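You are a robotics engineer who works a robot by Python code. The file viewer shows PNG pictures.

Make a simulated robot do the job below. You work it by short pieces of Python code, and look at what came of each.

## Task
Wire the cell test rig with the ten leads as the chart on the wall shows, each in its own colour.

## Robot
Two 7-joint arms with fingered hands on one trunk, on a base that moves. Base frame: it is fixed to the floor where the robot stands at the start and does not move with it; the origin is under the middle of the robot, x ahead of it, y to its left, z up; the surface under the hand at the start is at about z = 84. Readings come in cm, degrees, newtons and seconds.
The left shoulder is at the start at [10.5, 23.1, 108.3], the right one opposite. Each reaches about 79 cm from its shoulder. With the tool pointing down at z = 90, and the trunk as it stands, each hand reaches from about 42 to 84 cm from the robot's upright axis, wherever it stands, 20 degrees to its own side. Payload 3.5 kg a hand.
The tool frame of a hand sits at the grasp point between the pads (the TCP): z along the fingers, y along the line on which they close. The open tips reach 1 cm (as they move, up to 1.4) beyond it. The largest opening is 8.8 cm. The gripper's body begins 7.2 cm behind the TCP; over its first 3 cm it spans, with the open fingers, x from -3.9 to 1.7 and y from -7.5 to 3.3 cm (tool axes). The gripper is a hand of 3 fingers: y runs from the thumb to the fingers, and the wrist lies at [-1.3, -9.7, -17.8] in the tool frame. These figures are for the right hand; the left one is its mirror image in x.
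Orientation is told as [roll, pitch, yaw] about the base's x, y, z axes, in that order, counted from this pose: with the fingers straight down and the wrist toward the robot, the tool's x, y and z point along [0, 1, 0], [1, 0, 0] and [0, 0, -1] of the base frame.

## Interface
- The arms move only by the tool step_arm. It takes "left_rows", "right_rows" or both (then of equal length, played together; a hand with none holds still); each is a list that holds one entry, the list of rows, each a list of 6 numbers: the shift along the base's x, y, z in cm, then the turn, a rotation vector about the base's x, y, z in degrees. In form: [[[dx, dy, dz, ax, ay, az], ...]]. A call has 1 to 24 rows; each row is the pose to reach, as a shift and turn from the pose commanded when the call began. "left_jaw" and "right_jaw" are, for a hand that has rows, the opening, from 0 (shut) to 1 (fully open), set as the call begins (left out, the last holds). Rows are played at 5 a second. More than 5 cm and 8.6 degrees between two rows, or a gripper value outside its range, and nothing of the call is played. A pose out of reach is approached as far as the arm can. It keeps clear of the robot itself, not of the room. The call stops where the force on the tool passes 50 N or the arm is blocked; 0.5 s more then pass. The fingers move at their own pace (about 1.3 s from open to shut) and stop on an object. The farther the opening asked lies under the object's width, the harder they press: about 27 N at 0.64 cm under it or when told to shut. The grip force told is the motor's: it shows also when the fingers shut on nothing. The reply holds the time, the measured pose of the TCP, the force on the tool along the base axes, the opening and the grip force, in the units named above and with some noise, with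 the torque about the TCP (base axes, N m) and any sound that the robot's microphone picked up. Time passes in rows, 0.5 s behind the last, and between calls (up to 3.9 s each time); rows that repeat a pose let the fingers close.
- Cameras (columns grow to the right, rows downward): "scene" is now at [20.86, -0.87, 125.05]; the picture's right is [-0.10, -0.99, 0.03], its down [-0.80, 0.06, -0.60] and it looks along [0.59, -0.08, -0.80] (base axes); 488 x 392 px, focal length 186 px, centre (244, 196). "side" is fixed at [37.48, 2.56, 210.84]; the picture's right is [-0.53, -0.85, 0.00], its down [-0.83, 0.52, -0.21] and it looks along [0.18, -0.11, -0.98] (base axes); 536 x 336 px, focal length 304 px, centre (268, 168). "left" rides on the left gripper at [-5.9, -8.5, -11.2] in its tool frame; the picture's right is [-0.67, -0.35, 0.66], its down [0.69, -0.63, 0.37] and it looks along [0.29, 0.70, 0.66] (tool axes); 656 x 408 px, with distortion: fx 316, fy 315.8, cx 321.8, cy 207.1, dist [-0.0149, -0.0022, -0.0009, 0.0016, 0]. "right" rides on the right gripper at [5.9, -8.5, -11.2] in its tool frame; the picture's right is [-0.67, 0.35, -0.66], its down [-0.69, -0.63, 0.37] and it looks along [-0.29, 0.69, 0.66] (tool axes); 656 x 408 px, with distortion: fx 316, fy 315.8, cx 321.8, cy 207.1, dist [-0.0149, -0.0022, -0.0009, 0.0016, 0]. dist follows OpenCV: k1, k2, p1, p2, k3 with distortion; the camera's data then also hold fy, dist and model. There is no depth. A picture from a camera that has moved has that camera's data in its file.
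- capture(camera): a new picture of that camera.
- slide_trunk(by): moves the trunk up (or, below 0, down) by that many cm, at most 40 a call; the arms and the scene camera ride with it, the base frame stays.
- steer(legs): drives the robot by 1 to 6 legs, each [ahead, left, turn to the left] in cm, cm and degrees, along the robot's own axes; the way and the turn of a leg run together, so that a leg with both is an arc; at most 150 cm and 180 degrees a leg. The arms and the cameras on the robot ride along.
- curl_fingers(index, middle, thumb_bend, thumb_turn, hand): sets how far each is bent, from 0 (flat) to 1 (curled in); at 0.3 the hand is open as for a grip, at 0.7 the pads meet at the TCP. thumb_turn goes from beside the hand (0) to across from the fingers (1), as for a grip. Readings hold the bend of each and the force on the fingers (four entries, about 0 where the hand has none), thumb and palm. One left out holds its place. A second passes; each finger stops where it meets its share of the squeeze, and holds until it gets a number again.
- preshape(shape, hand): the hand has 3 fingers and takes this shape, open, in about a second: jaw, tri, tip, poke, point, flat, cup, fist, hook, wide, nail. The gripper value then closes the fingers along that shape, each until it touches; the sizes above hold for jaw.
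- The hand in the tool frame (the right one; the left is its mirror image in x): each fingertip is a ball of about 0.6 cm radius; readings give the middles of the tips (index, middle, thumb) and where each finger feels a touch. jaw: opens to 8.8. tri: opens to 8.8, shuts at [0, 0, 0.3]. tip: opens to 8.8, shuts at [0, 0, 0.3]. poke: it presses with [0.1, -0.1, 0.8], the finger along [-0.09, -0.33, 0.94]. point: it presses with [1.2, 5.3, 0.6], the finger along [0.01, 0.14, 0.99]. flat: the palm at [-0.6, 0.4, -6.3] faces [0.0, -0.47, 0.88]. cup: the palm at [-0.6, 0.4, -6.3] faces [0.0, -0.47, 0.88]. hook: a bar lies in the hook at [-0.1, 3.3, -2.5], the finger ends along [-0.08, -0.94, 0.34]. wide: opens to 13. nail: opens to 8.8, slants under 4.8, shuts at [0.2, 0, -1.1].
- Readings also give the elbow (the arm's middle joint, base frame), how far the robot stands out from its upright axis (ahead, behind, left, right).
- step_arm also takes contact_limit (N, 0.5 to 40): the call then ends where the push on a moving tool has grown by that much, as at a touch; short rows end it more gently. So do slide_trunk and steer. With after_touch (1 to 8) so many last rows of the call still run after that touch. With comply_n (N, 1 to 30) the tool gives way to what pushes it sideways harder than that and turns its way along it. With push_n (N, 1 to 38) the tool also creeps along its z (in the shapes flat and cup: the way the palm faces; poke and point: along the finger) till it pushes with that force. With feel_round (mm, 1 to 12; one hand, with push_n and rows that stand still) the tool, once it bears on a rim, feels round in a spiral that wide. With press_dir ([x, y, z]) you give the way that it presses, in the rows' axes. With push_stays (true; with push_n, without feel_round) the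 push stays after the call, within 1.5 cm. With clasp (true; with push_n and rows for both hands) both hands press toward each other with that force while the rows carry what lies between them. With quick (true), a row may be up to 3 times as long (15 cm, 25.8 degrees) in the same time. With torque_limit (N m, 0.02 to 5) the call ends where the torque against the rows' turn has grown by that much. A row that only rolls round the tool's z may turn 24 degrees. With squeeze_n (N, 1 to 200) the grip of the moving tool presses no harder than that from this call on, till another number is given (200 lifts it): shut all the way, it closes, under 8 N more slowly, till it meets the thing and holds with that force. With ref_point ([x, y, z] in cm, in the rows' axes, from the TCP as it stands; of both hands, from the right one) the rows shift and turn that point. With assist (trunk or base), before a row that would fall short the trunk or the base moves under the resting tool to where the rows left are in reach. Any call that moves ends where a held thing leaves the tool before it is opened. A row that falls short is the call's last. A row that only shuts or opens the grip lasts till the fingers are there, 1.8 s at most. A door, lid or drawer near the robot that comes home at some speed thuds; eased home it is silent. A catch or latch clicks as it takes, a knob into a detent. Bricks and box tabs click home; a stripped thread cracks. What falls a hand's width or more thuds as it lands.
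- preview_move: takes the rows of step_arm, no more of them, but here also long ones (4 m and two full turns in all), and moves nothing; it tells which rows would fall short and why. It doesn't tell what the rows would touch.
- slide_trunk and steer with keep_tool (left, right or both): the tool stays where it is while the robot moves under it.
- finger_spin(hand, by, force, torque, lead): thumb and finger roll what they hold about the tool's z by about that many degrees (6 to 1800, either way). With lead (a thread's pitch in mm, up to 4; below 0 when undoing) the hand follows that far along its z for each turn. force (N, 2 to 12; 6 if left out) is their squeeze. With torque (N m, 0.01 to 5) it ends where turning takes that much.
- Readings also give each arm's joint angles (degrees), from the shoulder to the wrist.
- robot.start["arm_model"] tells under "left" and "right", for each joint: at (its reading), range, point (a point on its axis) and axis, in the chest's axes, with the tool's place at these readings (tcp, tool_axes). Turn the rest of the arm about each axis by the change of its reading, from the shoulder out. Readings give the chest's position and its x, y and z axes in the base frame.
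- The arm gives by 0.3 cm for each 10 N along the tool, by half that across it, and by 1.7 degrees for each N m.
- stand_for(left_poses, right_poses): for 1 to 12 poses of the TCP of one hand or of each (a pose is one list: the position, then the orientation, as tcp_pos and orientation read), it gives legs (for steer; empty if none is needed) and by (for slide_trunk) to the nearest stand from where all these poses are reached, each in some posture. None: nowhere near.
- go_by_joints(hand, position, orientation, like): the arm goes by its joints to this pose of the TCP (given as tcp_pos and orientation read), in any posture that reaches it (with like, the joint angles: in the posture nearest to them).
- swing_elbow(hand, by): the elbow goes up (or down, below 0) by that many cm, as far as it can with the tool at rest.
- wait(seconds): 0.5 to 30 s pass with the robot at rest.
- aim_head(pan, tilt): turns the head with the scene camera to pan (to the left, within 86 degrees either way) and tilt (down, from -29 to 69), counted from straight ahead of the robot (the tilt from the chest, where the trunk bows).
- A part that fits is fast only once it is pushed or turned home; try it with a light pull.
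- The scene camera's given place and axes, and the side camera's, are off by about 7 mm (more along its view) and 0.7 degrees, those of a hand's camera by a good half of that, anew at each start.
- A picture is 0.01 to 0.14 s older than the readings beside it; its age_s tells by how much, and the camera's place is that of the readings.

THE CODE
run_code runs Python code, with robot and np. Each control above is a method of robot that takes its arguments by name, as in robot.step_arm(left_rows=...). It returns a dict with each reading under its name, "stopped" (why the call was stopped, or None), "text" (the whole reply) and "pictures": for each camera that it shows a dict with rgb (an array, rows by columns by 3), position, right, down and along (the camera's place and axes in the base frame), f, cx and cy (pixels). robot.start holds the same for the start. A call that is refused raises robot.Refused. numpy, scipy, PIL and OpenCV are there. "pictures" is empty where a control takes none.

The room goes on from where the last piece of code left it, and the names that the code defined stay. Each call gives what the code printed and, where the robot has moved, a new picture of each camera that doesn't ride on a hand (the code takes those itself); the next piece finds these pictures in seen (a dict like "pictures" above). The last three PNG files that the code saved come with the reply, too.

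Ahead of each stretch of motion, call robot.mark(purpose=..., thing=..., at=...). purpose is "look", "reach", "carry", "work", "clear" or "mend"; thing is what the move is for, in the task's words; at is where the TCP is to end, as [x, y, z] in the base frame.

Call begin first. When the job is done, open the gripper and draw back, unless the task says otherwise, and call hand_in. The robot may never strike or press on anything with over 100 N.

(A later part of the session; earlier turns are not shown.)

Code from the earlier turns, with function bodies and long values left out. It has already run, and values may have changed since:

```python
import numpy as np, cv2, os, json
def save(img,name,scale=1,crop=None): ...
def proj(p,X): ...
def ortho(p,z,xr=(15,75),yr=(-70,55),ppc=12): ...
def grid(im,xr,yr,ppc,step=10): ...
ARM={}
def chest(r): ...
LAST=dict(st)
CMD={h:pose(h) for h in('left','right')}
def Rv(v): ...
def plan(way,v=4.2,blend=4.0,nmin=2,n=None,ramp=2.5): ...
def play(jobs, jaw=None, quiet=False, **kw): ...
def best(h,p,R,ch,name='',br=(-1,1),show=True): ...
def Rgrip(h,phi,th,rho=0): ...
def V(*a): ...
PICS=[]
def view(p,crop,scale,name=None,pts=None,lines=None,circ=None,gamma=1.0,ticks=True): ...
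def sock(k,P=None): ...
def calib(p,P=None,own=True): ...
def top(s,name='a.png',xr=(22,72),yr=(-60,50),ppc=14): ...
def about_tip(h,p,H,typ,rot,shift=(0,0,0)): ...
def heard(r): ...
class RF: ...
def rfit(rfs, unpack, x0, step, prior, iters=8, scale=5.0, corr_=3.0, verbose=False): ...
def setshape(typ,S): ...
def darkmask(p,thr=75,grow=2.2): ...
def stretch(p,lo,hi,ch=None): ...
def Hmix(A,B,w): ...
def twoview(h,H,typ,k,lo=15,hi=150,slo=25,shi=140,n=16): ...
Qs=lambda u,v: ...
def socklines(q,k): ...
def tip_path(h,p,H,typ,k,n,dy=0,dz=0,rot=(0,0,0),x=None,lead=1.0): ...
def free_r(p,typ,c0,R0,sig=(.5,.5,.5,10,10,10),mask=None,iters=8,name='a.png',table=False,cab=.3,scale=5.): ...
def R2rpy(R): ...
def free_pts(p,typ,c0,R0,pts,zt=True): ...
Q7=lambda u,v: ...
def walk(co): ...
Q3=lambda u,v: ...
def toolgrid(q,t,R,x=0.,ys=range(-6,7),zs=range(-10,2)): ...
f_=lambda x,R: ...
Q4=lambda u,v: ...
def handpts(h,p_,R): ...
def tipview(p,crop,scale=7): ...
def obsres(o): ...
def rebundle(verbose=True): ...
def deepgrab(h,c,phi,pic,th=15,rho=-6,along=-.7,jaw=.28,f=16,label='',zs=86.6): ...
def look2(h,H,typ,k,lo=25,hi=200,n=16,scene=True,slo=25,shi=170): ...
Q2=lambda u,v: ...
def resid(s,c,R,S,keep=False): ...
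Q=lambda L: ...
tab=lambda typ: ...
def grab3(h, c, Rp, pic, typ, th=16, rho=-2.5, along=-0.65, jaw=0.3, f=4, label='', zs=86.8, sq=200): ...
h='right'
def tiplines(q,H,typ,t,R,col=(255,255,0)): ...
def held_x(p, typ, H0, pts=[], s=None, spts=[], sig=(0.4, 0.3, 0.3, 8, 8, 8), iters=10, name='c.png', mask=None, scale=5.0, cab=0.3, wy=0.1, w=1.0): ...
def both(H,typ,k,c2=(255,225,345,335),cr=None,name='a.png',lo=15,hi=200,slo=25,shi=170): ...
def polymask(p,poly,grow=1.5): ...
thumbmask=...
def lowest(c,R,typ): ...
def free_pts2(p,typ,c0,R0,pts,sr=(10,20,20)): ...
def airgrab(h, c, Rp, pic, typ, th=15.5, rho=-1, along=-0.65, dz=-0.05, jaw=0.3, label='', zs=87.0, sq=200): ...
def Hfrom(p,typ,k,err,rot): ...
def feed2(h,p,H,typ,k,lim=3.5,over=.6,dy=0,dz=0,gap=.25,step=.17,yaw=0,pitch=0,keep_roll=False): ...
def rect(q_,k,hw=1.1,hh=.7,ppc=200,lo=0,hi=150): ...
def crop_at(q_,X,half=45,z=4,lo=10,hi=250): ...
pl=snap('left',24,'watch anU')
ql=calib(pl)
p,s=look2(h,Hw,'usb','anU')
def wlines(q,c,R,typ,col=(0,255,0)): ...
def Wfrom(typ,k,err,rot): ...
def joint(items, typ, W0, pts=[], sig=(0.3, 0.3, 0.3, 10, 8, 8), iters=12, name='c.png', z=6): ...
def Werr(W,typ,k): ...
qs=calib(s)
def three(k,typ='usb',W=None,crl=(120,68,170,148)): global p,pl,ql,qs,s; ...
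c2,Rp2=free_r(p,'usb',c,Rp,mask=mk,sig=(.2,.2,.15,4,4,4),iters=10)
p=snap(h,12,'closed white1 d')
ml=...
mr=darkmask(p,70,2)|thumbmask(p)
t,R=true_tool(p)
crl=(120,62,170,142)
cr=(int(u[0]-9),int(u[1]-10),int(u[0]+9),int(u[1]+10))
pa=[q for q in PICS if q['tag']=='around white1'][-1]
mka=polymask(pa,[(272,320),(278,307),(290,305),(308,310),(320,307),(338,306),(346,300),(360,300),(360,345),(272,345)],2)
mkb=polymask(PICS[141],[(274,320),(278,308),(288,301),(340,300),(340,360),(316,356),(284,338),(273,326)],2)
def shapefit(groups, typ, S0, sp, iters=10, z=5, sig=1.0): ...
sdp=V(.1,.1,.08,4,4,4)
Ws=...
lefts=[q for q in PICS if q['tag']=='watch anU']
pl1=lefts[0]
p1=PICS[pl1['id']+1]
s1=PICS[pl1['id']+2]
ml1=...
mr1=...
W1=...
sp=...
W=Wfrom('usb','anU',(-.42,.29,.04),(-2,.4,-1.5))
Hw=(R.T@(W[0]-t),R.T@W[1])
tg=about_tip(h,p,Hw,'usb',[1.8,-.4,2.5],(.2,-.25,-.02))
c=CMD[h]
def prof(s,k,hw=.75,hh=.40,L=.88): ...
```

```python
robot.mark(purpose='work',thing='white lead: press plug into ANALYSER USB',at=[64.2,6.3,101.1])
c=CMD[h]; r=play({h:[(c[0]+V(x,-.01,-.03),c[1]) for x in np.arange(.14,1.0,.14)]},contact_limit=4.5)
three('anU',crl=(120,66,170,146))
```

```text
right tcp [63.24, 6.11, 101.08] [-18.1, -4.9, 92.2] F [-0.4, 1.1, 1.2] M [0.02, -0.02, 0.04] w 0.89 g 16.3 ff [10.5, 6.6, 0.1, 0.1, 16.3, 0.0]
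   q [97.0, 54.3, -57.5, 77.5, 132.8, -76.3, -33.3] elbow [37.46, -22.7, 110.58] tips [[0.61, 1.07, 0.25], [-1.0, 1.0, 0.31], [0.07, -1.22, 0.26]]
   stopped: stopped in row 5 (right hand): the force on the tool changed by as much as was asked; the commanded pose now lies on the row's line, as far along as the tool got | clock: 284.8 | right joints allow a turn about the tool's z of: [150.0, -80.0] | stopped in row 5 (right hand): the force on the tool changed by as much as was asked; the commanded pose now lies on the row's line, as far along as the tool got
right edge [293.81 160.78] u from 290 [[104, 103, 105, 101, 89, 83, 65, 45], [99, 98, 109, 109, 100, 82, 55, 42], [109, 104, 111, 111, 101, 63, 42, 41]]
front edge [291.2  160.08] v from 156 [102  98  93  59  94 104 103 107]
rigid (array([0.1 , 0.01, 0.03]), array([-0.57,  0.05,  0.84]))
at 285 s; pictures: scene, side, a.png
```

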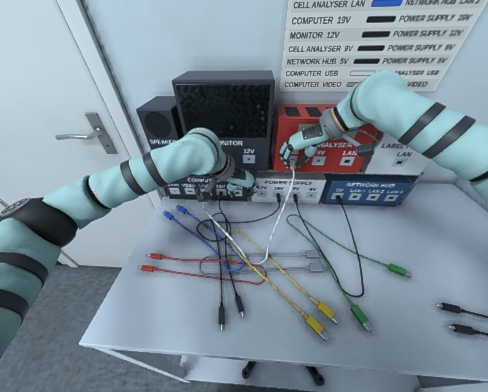

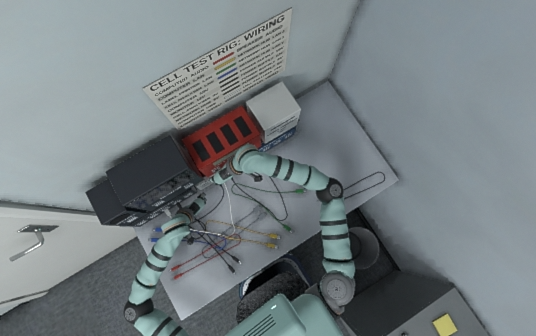

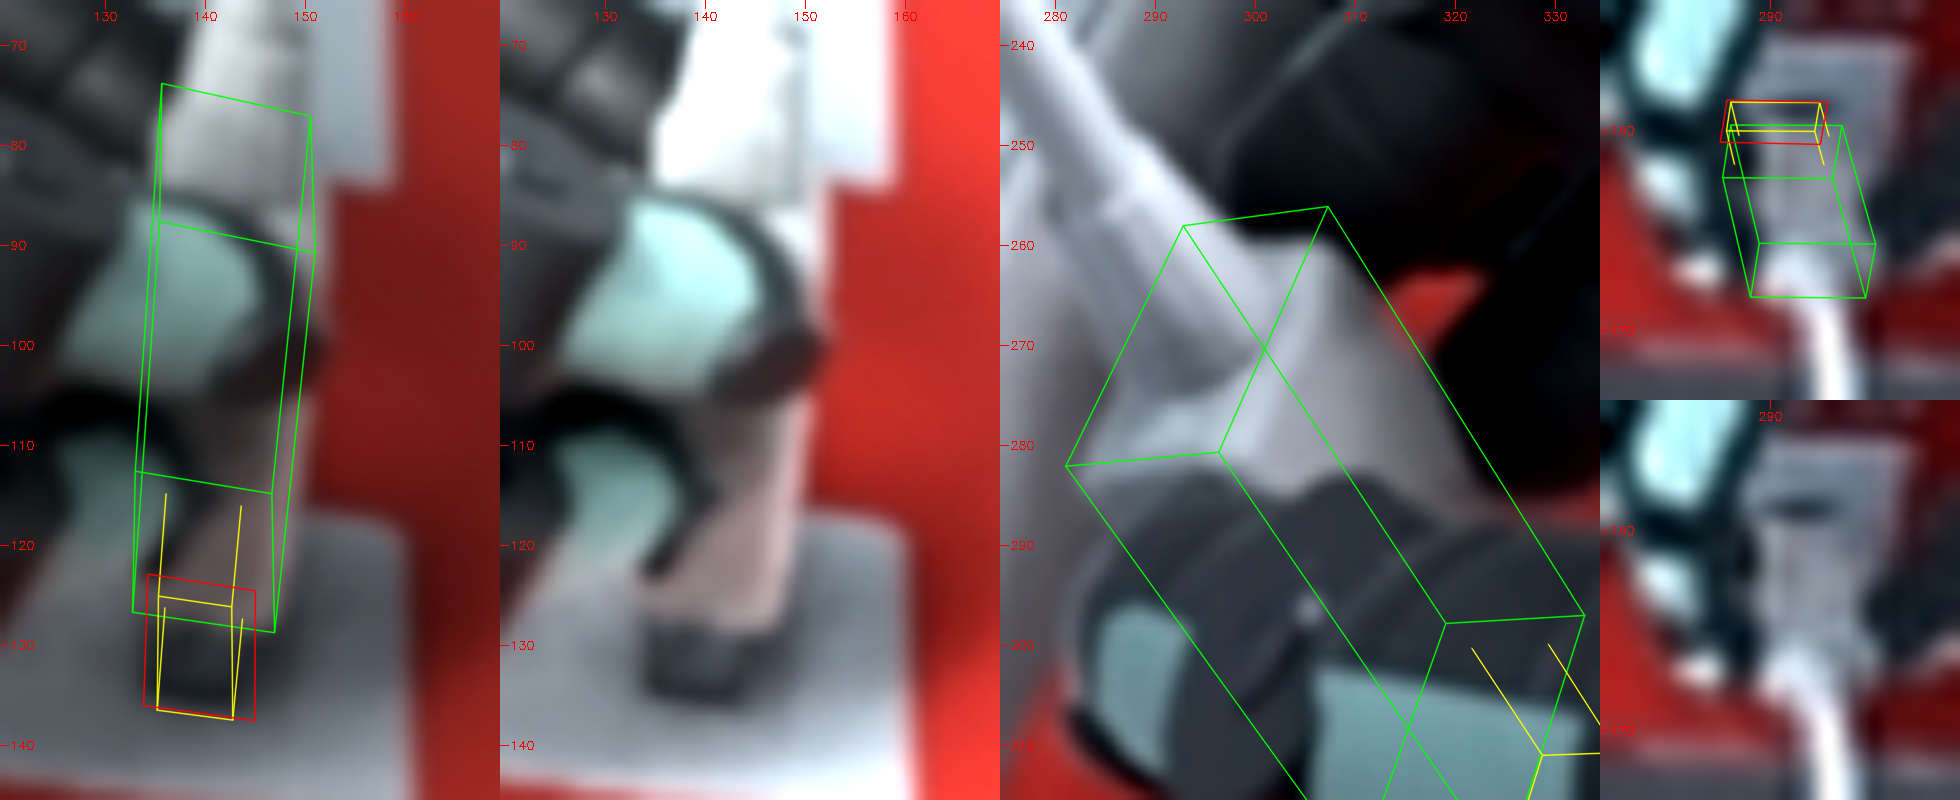

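```python
c=CMD[h]; ps=[c]+[(c[0]+V(x,-.16*x,-.1*x),c[1]) for x in(.3,.6,.85)]
r=play({h:ps},jaw={h:0},squeeze_n=200); print([l for l in r['text'].split('\n') if 'heard' in l])
three('anU',crl=(120,66,170,146))
```

```text
right tcp [63.65, 6.3, 101.29] [-18.1, -5.0, 92.6] F [-11.9, 2.7, 3.1] M [0.08, -0.03, 0.06] w 0.76 g 26.9 ff [18.6, 14.1, 0.1, 0.1, 25.7, 0.0]
   q [97.1, 53.0, -57.2, 74.9, 133.7, -77.3, -34.7] elbow [37.75, -22.07, 110.4] tips [[0.66, 1.17, 0.45], [-0.99, 0.87, 0.31], [0.17, -1.11, 0.31]]
   stopped: None | clock: 285.8 | right joints allow a turn about the tool's z of: [150.0, -60.0]
[]
right edge [293.79 160.93] u from 290 [[85, 91, 99, 96, 87, 73, 44, 38], [99, 98, 103, 95, 65, 43, 38, 39], [101, 102, 96, 87, 45, 35, 39, 39]]
front edge [291.19 160.24] v from 156 [ 96  94  89  60  93  95 100  99]
rigid (array([0.43, 0.14, 0.21]), array([-0.41,  0.06,  1.15]))
at 286 s; pictures: scene, side, a.png
```

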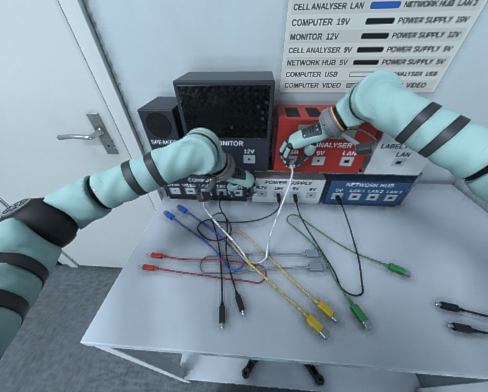

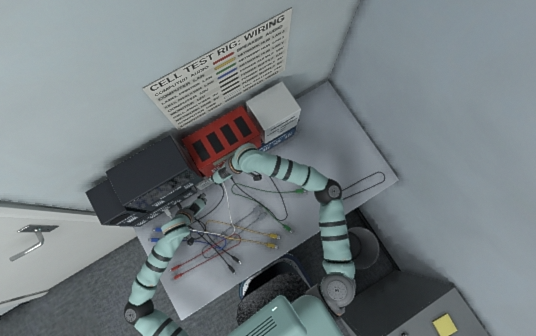

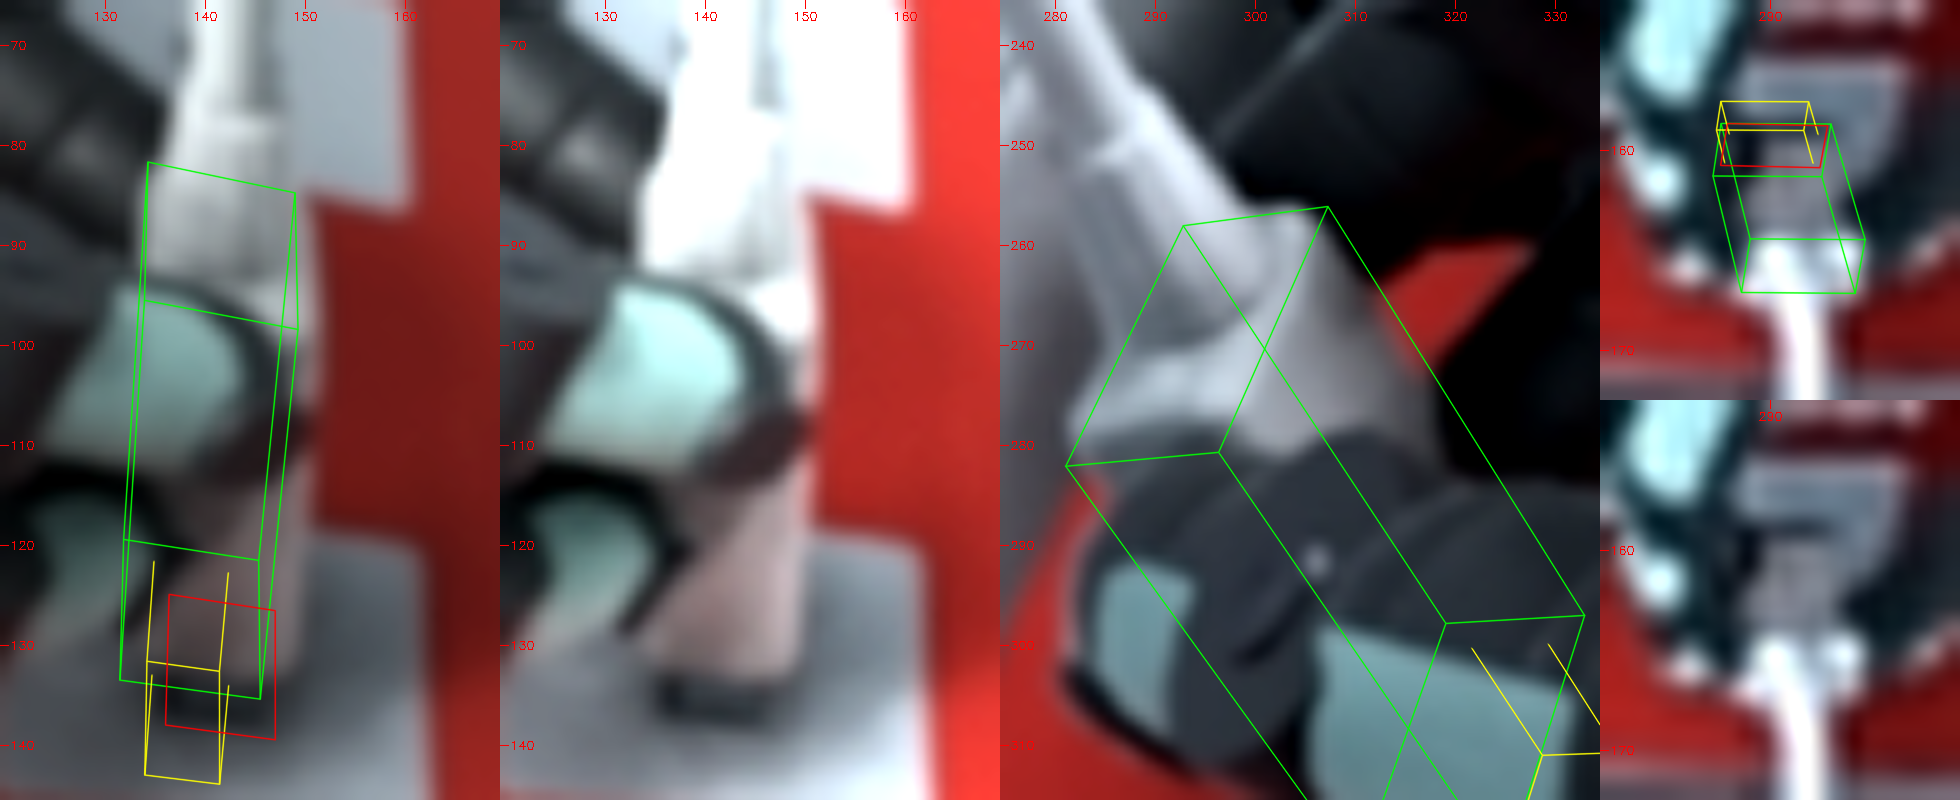

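```python
c=CMD[h]; ps=[(c[0]+V(*d),c[1]) for d in((.15,-.15,-.2),(.45,-.24,-.3),(.75,-.28,-.34))]
r=play({h:ps}); print([l for l in r['text'].split('\n') if 'heard' in l])
three('anU',crl=(120,70,170,150))
```

```text
right tcp [64.3, 6.26, 101.08] [-18.3, -5.2, 92.8] F [-14.3, 5.6, 8.2] M [0.08, -0.13, 0.13] w 0.8 g 26.7 ff [19.2, 21.5, 0.0, 0.0, 26.7, 0.1]
   q [97.0, 51.9, -56.9, 72.2, 134.3, -78.1, -36.5] elbow [37.99, -21.6, 109.99] tips [[0.67, 1.14, 0.41], [-1.0, 0.98, 0.33], [0.41, -0.94, 0.27]]
   stopped: None | clock: 286.7 | right joints allow a turn about the tool's z of: [150.0, -50.0] | heard: snap
['heard: snap']
right edge [293.94 161.02] u from 290 [[96, 104, 106, 99, 69, 47, 41, 47], [104, 104, 109, 97, 51, 39, 42, 45], [109, 108, 101, 87, 44, 38, 37, 44]]
front edge [291.35 160.33] v from 156 [ 83  80  77  88  98 105 107 105]
rigid (array([1.12, 0.08, 0.09]), array([-0.16, -0.03,  1.39]))
at 287 s; pictures: scene, side, a.png
```

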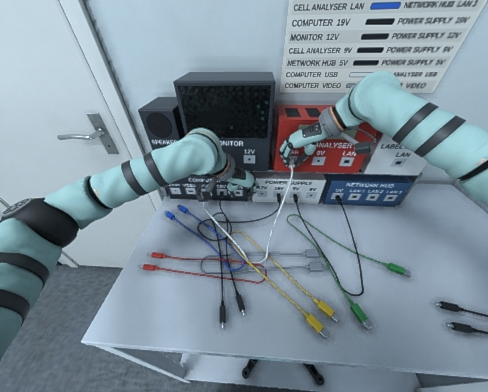

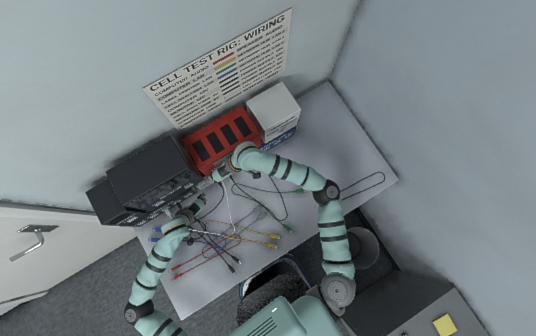

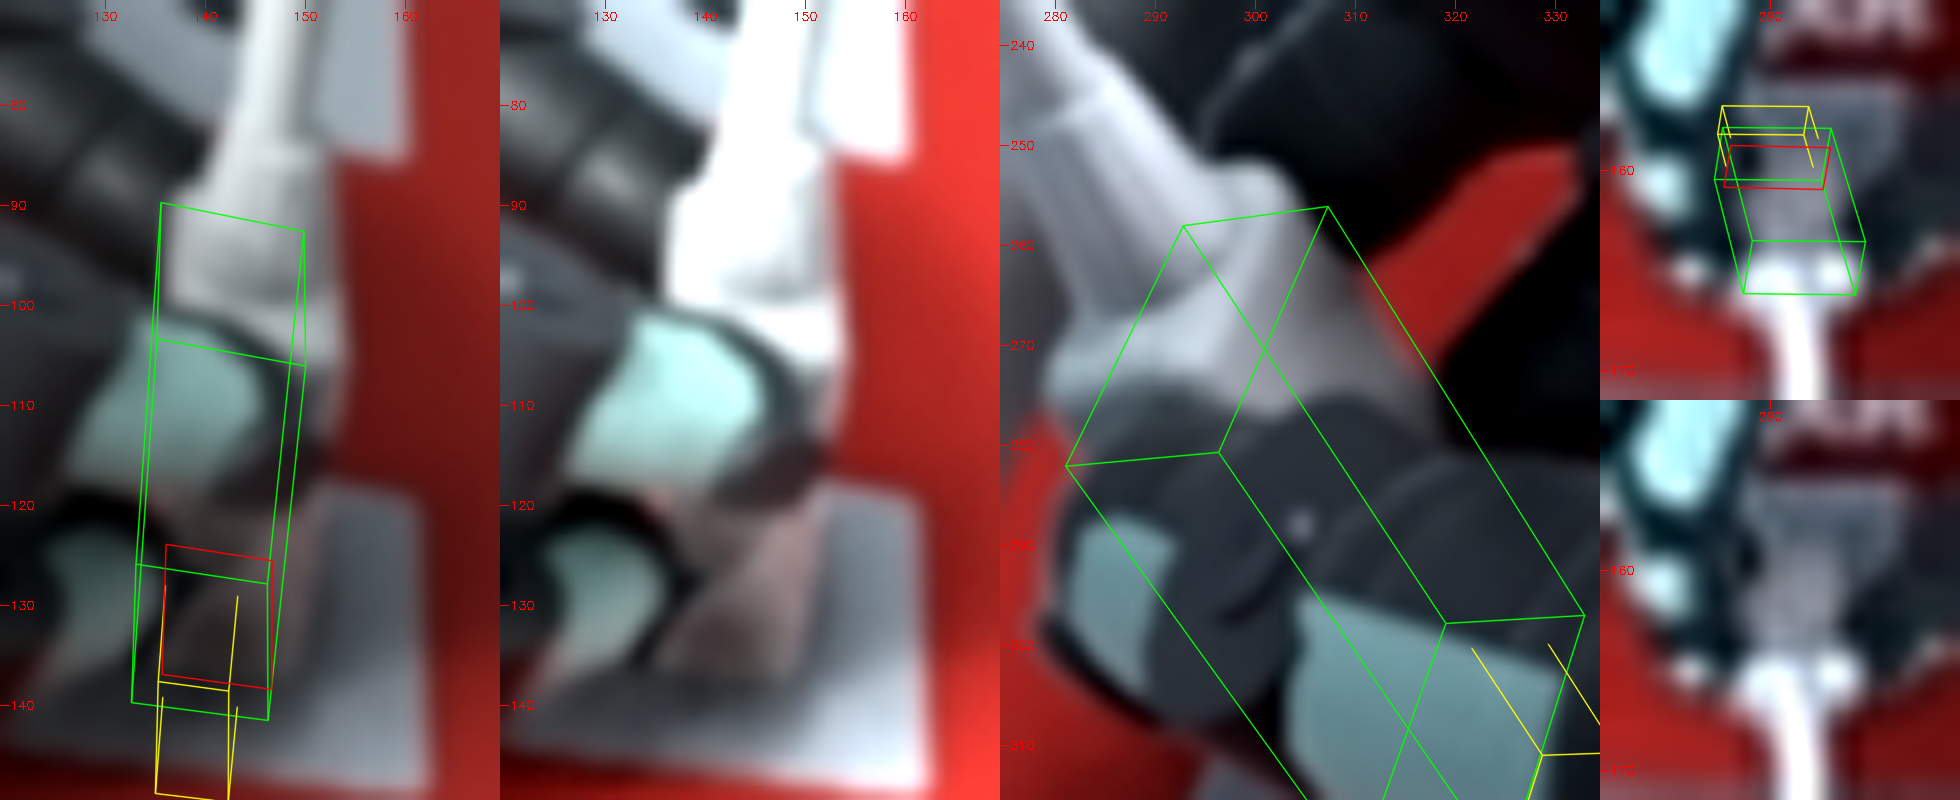

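```python
robot.mark(purpose='work',thing='white lead: light pull to check ANALYSER USB',at=[63.8,6.2,101.1])
def tug2(h,back=.75,dy=0,dz=0):
    c=CMD[h]; x0=LAST[h+'_tcp_pos'][0]; r=play({h:[(c[0]+V(-back*f,dy*f,dz*f),c[1]) for f in(.6,1)]},quiet=True)
    print('pull',r[h+'_wrist_force'],'moved',round(LAST[h+'_tcp_pos'][0]-x0,2),[l for l in r['text'].split('\n') if 'heard' in l]); return r
r=tug2(h,.95,.2,.25)
three('anU',crl=(120,70,170,150))
```

```text
pull [3.3, 3.7, 5.6] moved -0.14 []
right edge [294.1  160.82] u from 290 [[95, 94, 99, 101, 91, 62, 43, 41], [107, 103, 111, 104, 73, 43, 39, 41], [111, 111, 114, 105, 55, 36, 43, 42]]
front edge [291.49 160.12] v from 156 [ 88  85  79  97 100  96 107 113]
rigid (array([ 1.01, -0.02,  0.04]), array([-0.2 , -0.22,  1.13]))
at 287 s; pictures: scene, side, a.png
```

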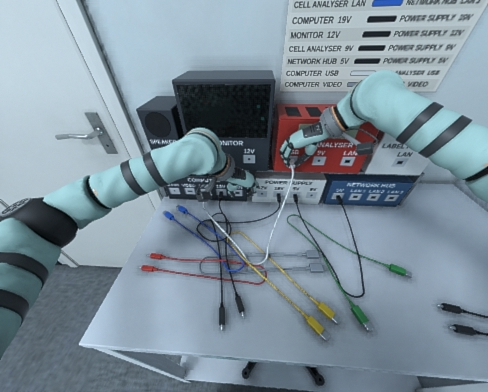

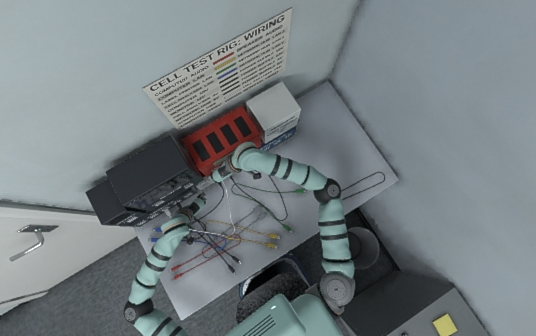

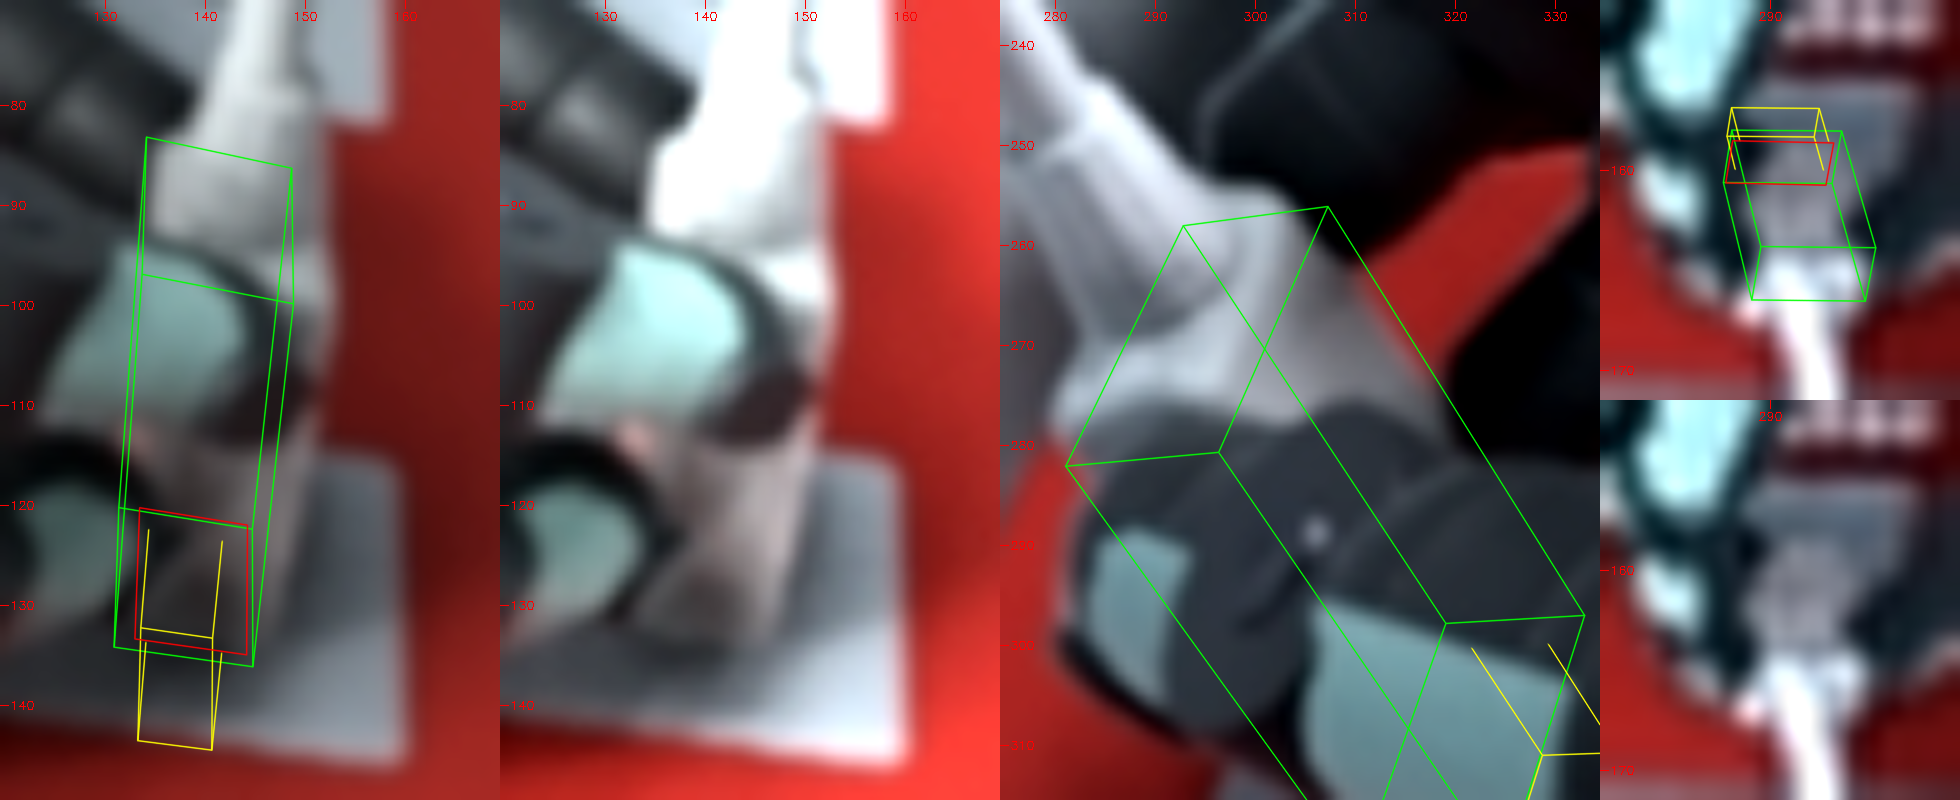

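```python
DONE=['p5','h5','c19','p19','cU','anU']
xr,yr=(30,66),(-4,36)
a=grid(ortho(calib(pl),84.5,xr,yr,24),xr,yr,24,5); b=grid(ortho(calib(p),84.5,xr,yr,24),xr,yr,24,5)
save(np.hstack([a,b]),'a.png'); save(np.hstack([view(stretch(pl,10,240),(330,0,656,408),3),view(stretch(p,10,240),(0,0,326,408),3)]),'b.png')
```

```text
at 287 s; pictures: a.png, b.png
```

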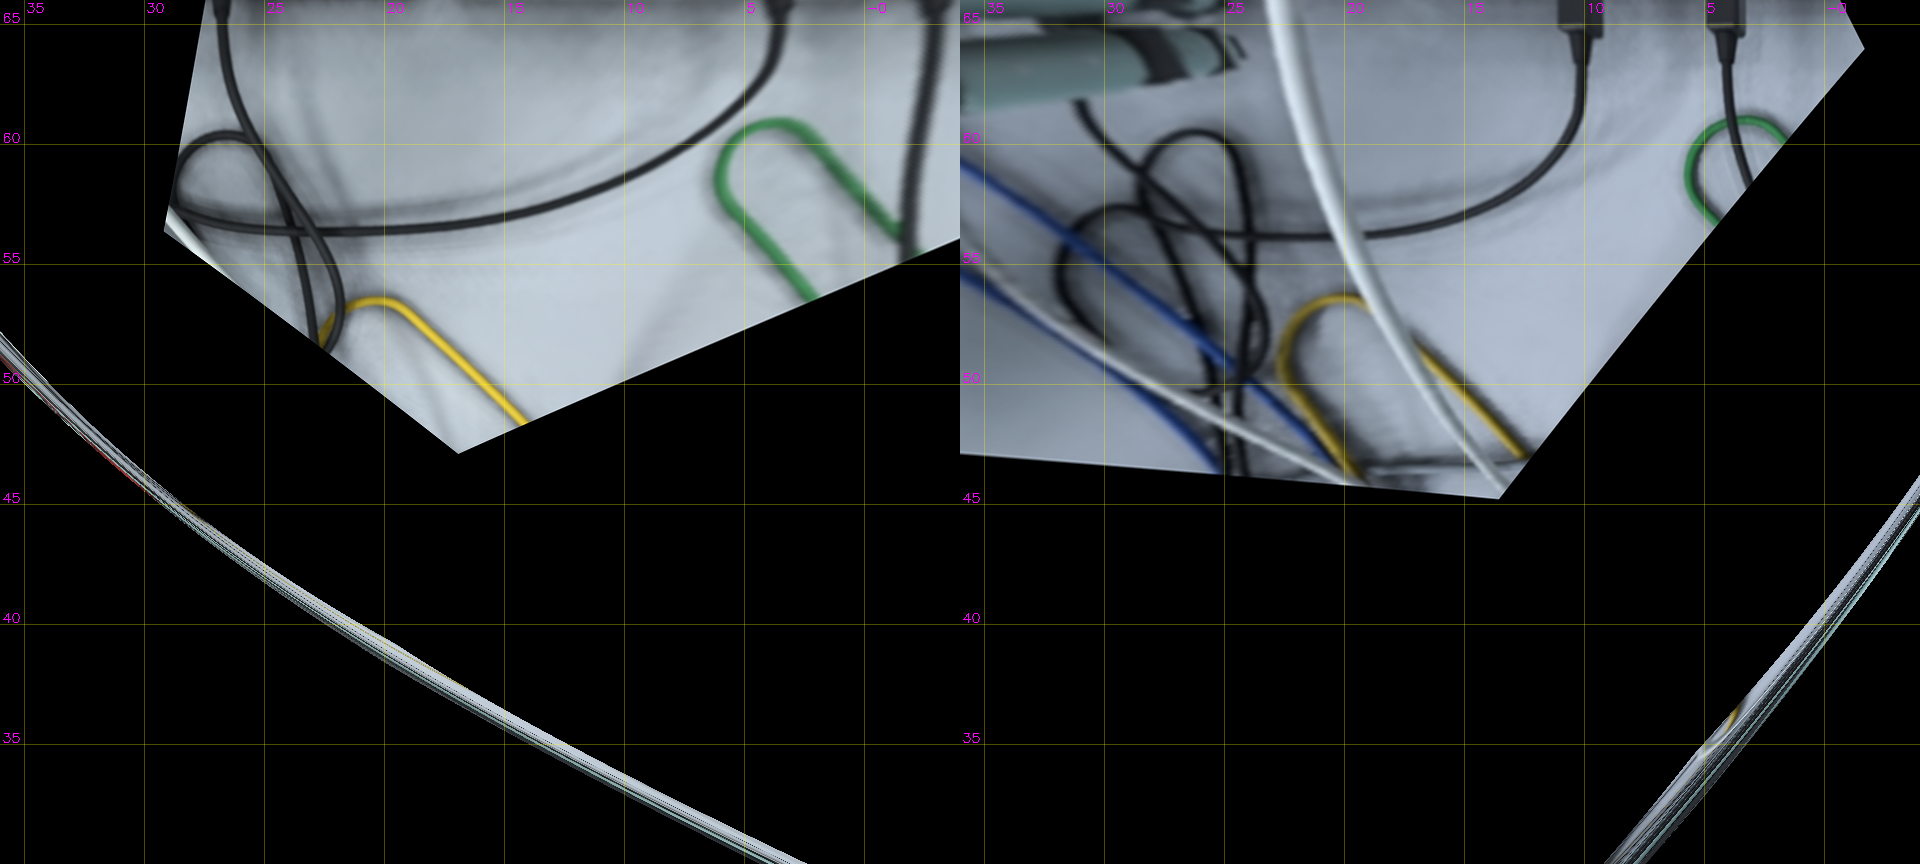

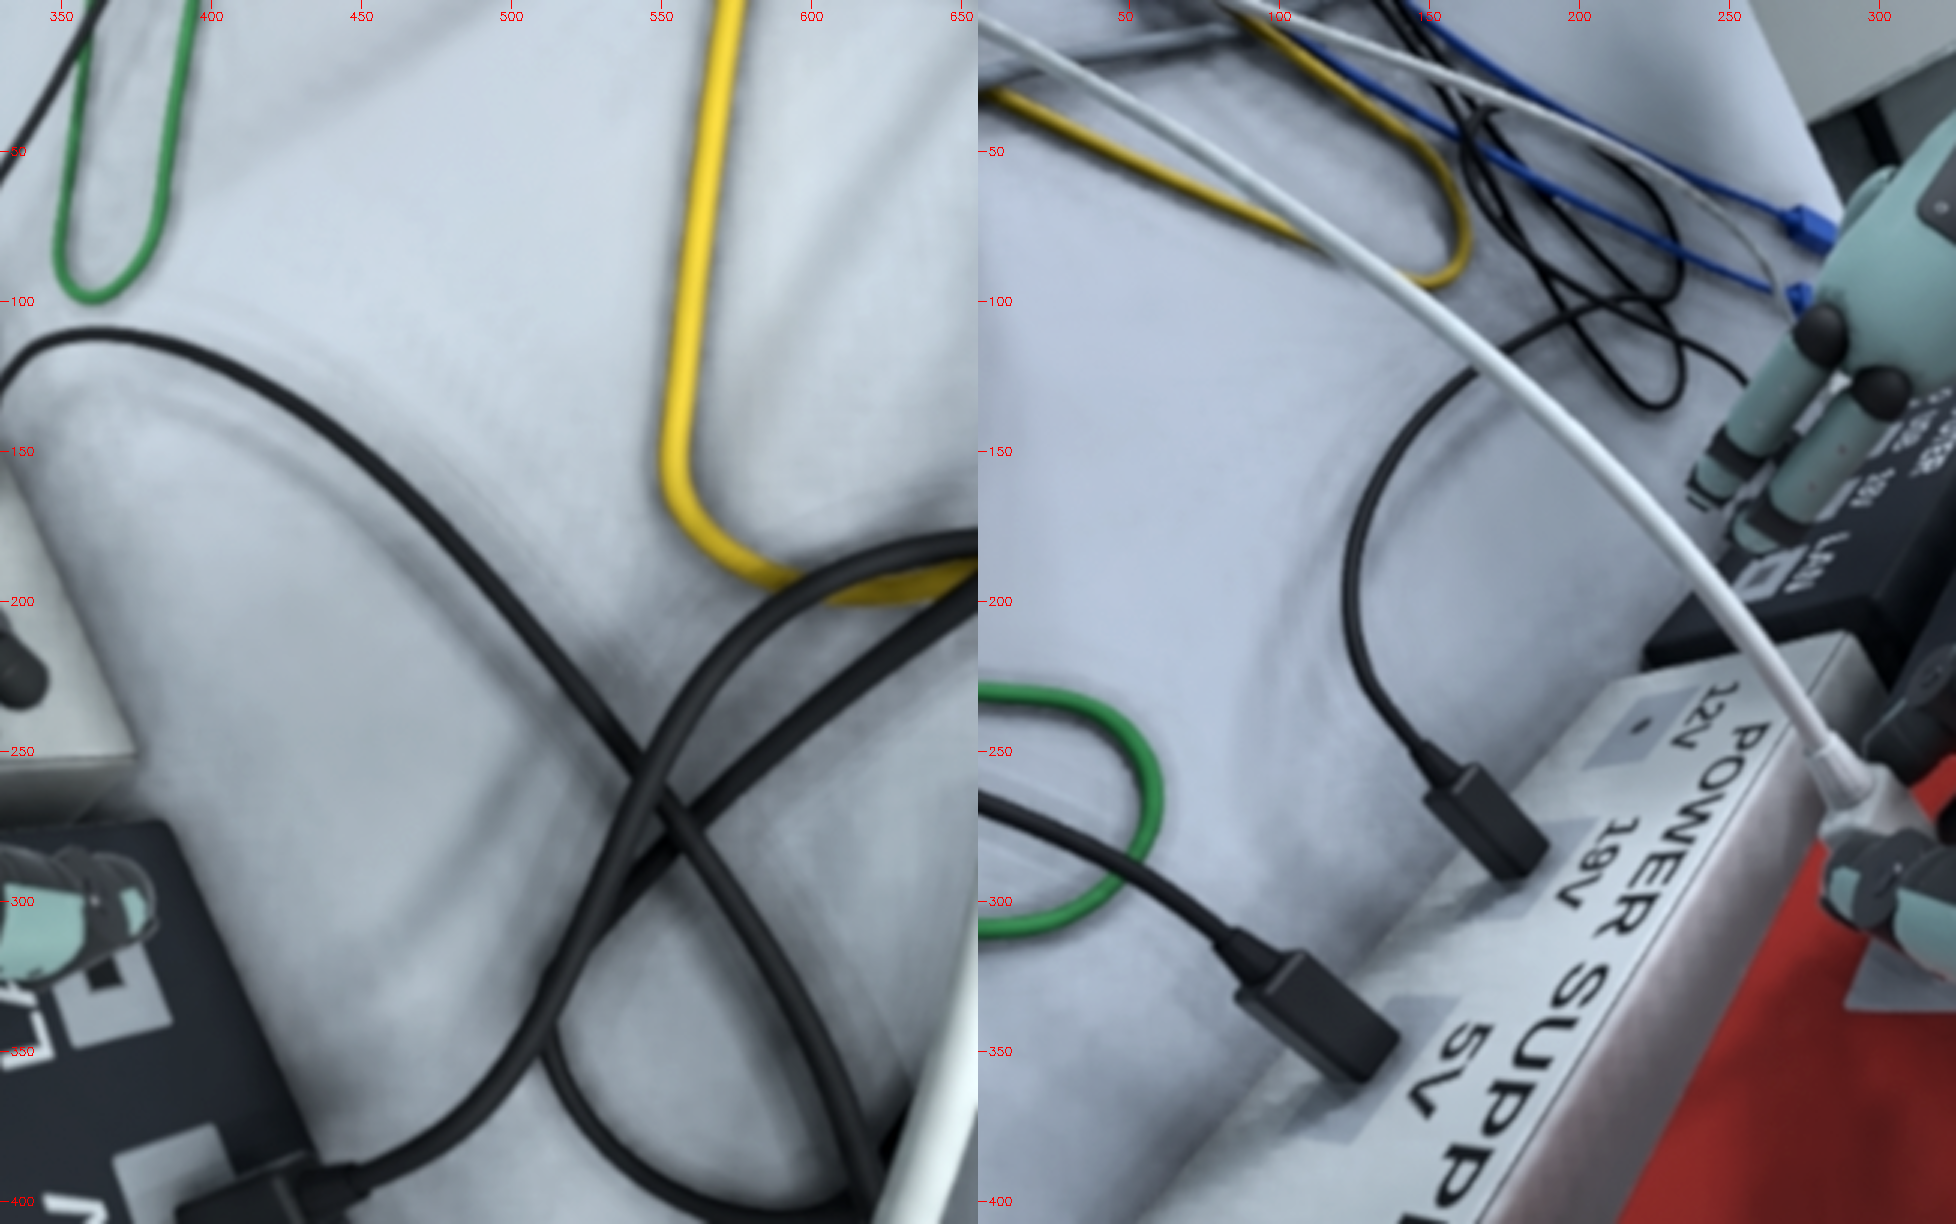

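```python
print([(q['id'],q['cam'],q['tag']) for q in PICS[150:156]])
q_=PICS[153]; save(view(stretch(q_,20,235),(330,0,560,150),7),'a.png')
# which pictures see the crossing region best
X=V(45,14,84.6); L=[]
for q_ in PICS:
    if q_['cam'] in('left','right'):
        try: qq=calib(q_)
        except Exception: continue
        d=X-qq['position']; u=proj(qq,X)[0]
        if d@qq['along']>0 and 40<u[0]<620 and 30<u[1]<380 and (d@qq['along'])/np.linalg.norm(d)>.6: L.append((round(float(np.linalg.norm(d))),q_['id'],q_['cam'][0],q_['state']['clock'],u.round().tolist()))
print(sorted(L)[:14])
```

```text
[(150, 'scene', 'near anU'), (151, 'right', 'near anU'), (152, 'scene', 'near anU'), (153, 'left', ''), (154, 'left', 'watch anU'), (155, 'right', 'near anU')]
[(9, 44, 'r', 73.0, [190.0, 342.0]), (16, 43, 'r', 67.8, [61.0, 308.0]), (28, 59, 'r', 114.3, [222.0, 179.0]), (28, 62, 'r', 114.3, [222.0, 179.0]), (35, 41, 'r', 63.7, [255.0, 65.0]), (35, 42, 'r', 63.7, [255.0, 65.0]), (41, 112, 'l', 210.1, [416.0, 64.0]), (41, 153, 'l', 264.1, [416.0, 63.0])]
at 287 s; pictures: a.png
```

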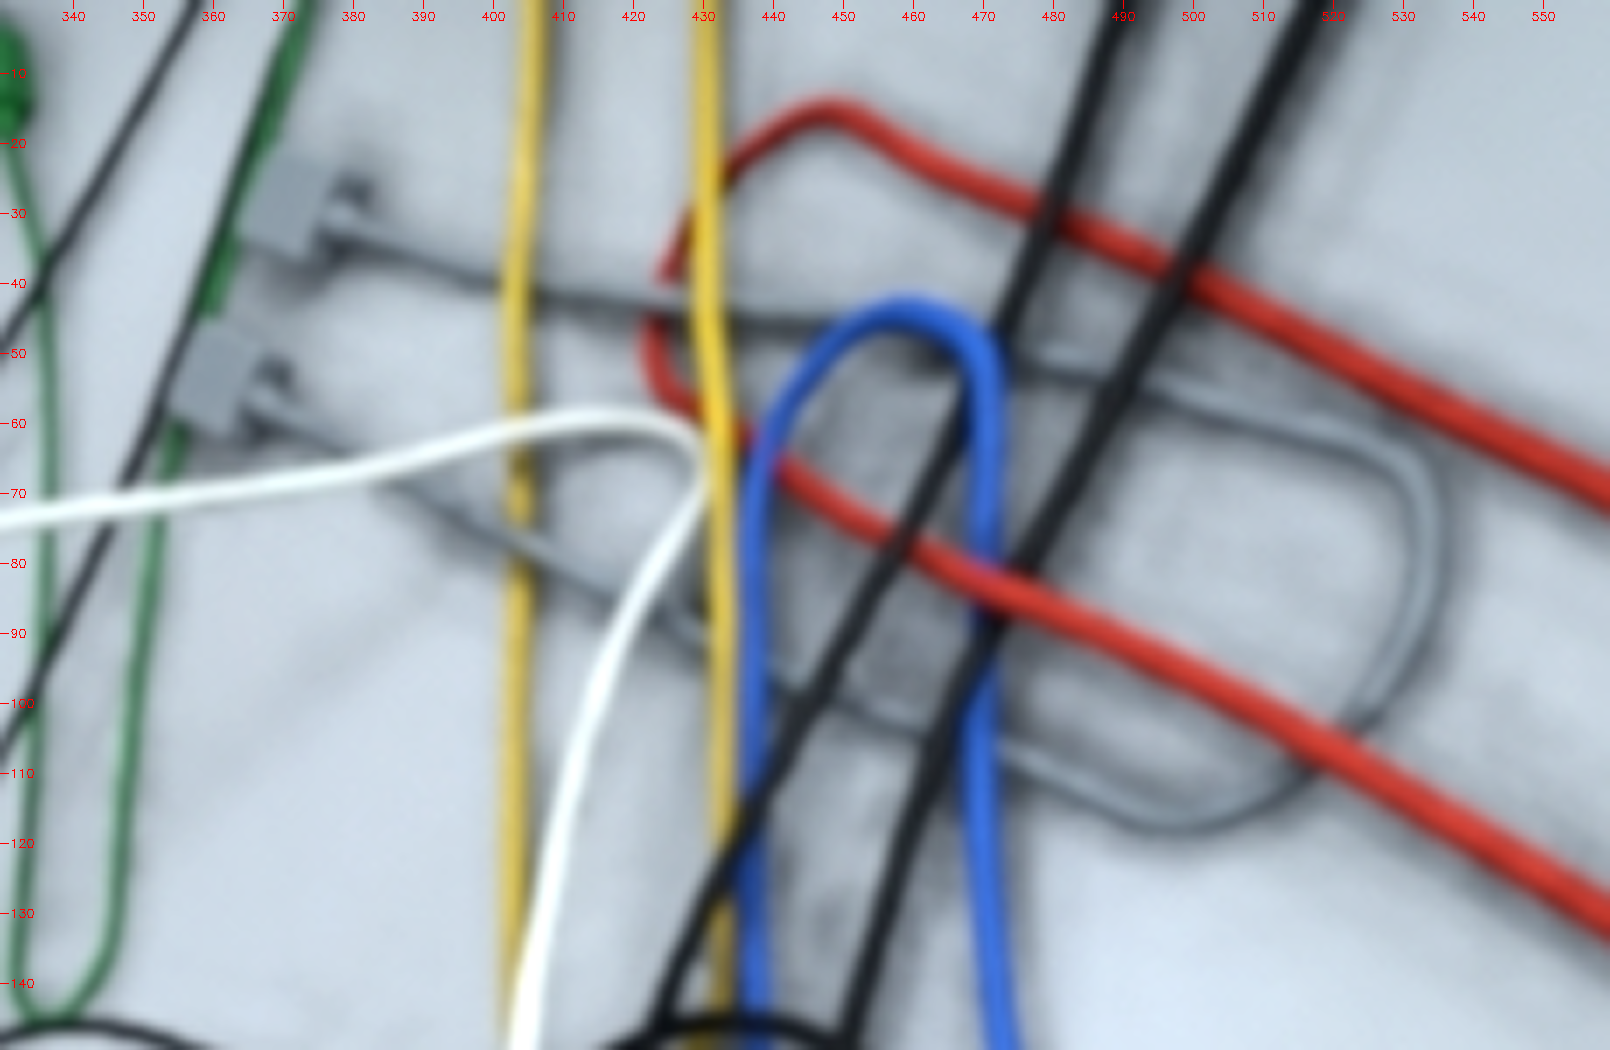

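```python
ch=chest(LAST); print(ARM['right']['rng'].T)
for nm,x,y,phi in(('yR',34.6,.5,-140),('yL',32.2,3.2,-140),('g2',34.5,-6,-165),('g1',44.5,-18.5,-105)):
    for hh in('right','left'): best(hh,V(x,y,85.2),Rgrip(hh,phi,17,-2),ch,nm)
for k in('h2','cL','h1','prL','h3','anL'):
    for hh in('right','left'): best(hh,sock(k)+V(-2.2,0,.3),Rgrip(hh,0,18,-2),ch,k)
top(s,'a.png',xr=(26,66),yr=(-32,30),ppc=24)
```

```text
[[ -66.  -23. -147.    2. -164. -164. -172.]
 [ 170.  147.  147.  144.  164.  164.  172.]]
yR r | m10 [125, 37, -109, 134, 134, -117, -161] el[39, -11, 119] J7 -171..168 | m11 [152, 20, -132, 133, -93, 73, -47] el[32, 0, 129] J7 -81..-46
yR l | m13 [135, -10, -125, 54, -147, -116, -138] el[32, 18, 115] J7 -150..-127 | m19 [115, -4, -91, 55, -90, 130, -23] el[36, 22, 109] J7 -49..-23
yL r | m11 [128, 30, -108, 133, 137, -113, -158] el[39, -6, 120] J7 -169..165 | m12 [157, 13, -129, 132, -83, 68, -45] el[29, 4, 129] J7 -71..-44
yL l | m15 [142, -6, -127, 70, -149, -103, -147] el[31, 19, 119] J7 -161..-135 | m27 [114, 4, -90, 71, -85, 121, -11] el[38, 25, 110] J7 -49..-11
g2 r | m11 [129, 48, -121, 133, 137, -107, -160] el[37, -16, 122] J7 -170..-129 | m12 [139, 41, -131, 132, -100, 91, -44] el[36, -12, 125] J7 -82..-43
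g2 l | none | none
g1 r | m6 [31, 65, -15, 138, 83, -139, 109] el[20, -35, 94] J7 109..127 | m2 [132, 85, -139, 139, -162, 84, -103] el[25, -32, 120] J7 -109..-99
g1 l | none | none
h2 r | m43 [63, 48, 0, 58, 121, -120, -50] el[33, -26, 96] J7 -107..-33 | m57 [91, 73, -86, 59, -55, 77, 54] el[31, -31, 110] J7 -27..58
h2 l | none | none
cL r | m50 [92, 27, -60, 64, 106, -65, -27] el[41, -10, 103] J7 -96..-24 | m53 [106, 31, -88, 65, -76, 46, 119] el[41, -10, 110] J7 59..119
cL l | m58 [76, 38, -38, 77, 106, -82, -30] el[38, 48, 98] J7 -103..-26 | m63 [85, 46, -58, 77, -100, 66, 109] el[38, 51, 103] J7 20..109
h1 r | m47 [61, 44, -1, 67, 117, -117, -44] el[33, -25, 95] J7 -106..-41 | m66 [88, 72, -78, 68, -62, 70, 66] el[32, -30, 109] J7 40..70
h1 l | none | none
prL r | m30 [79, 56, -6, 50, 134, -133, -38] el[35, -27, 105] J7 -90..-25 | m49 [105, 74, -87, 51, -64, 95, 53] el[31, -29, 115] J7 -27..55
prL l | none | none
h3 r | m39 [67, 51, 3, 44, 121, -125, -58] el[34, -27, 99] J7 -107..-48 | m43 [90, 71, -87, 45, -56, 88, 41] el[32, -30, 109] J7 -20..44
h3 l | none | none
anL r | m39 [77, 46, -9, 70, 125, -122, -24] el[37, -23, 101] J7 -87..-5 | m69 [100, 70, -72, 71, -74, 80, 82] el[33, -28, 113] J7 57..83
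anL l | none | none
at 287 s; pictures: a.png
```

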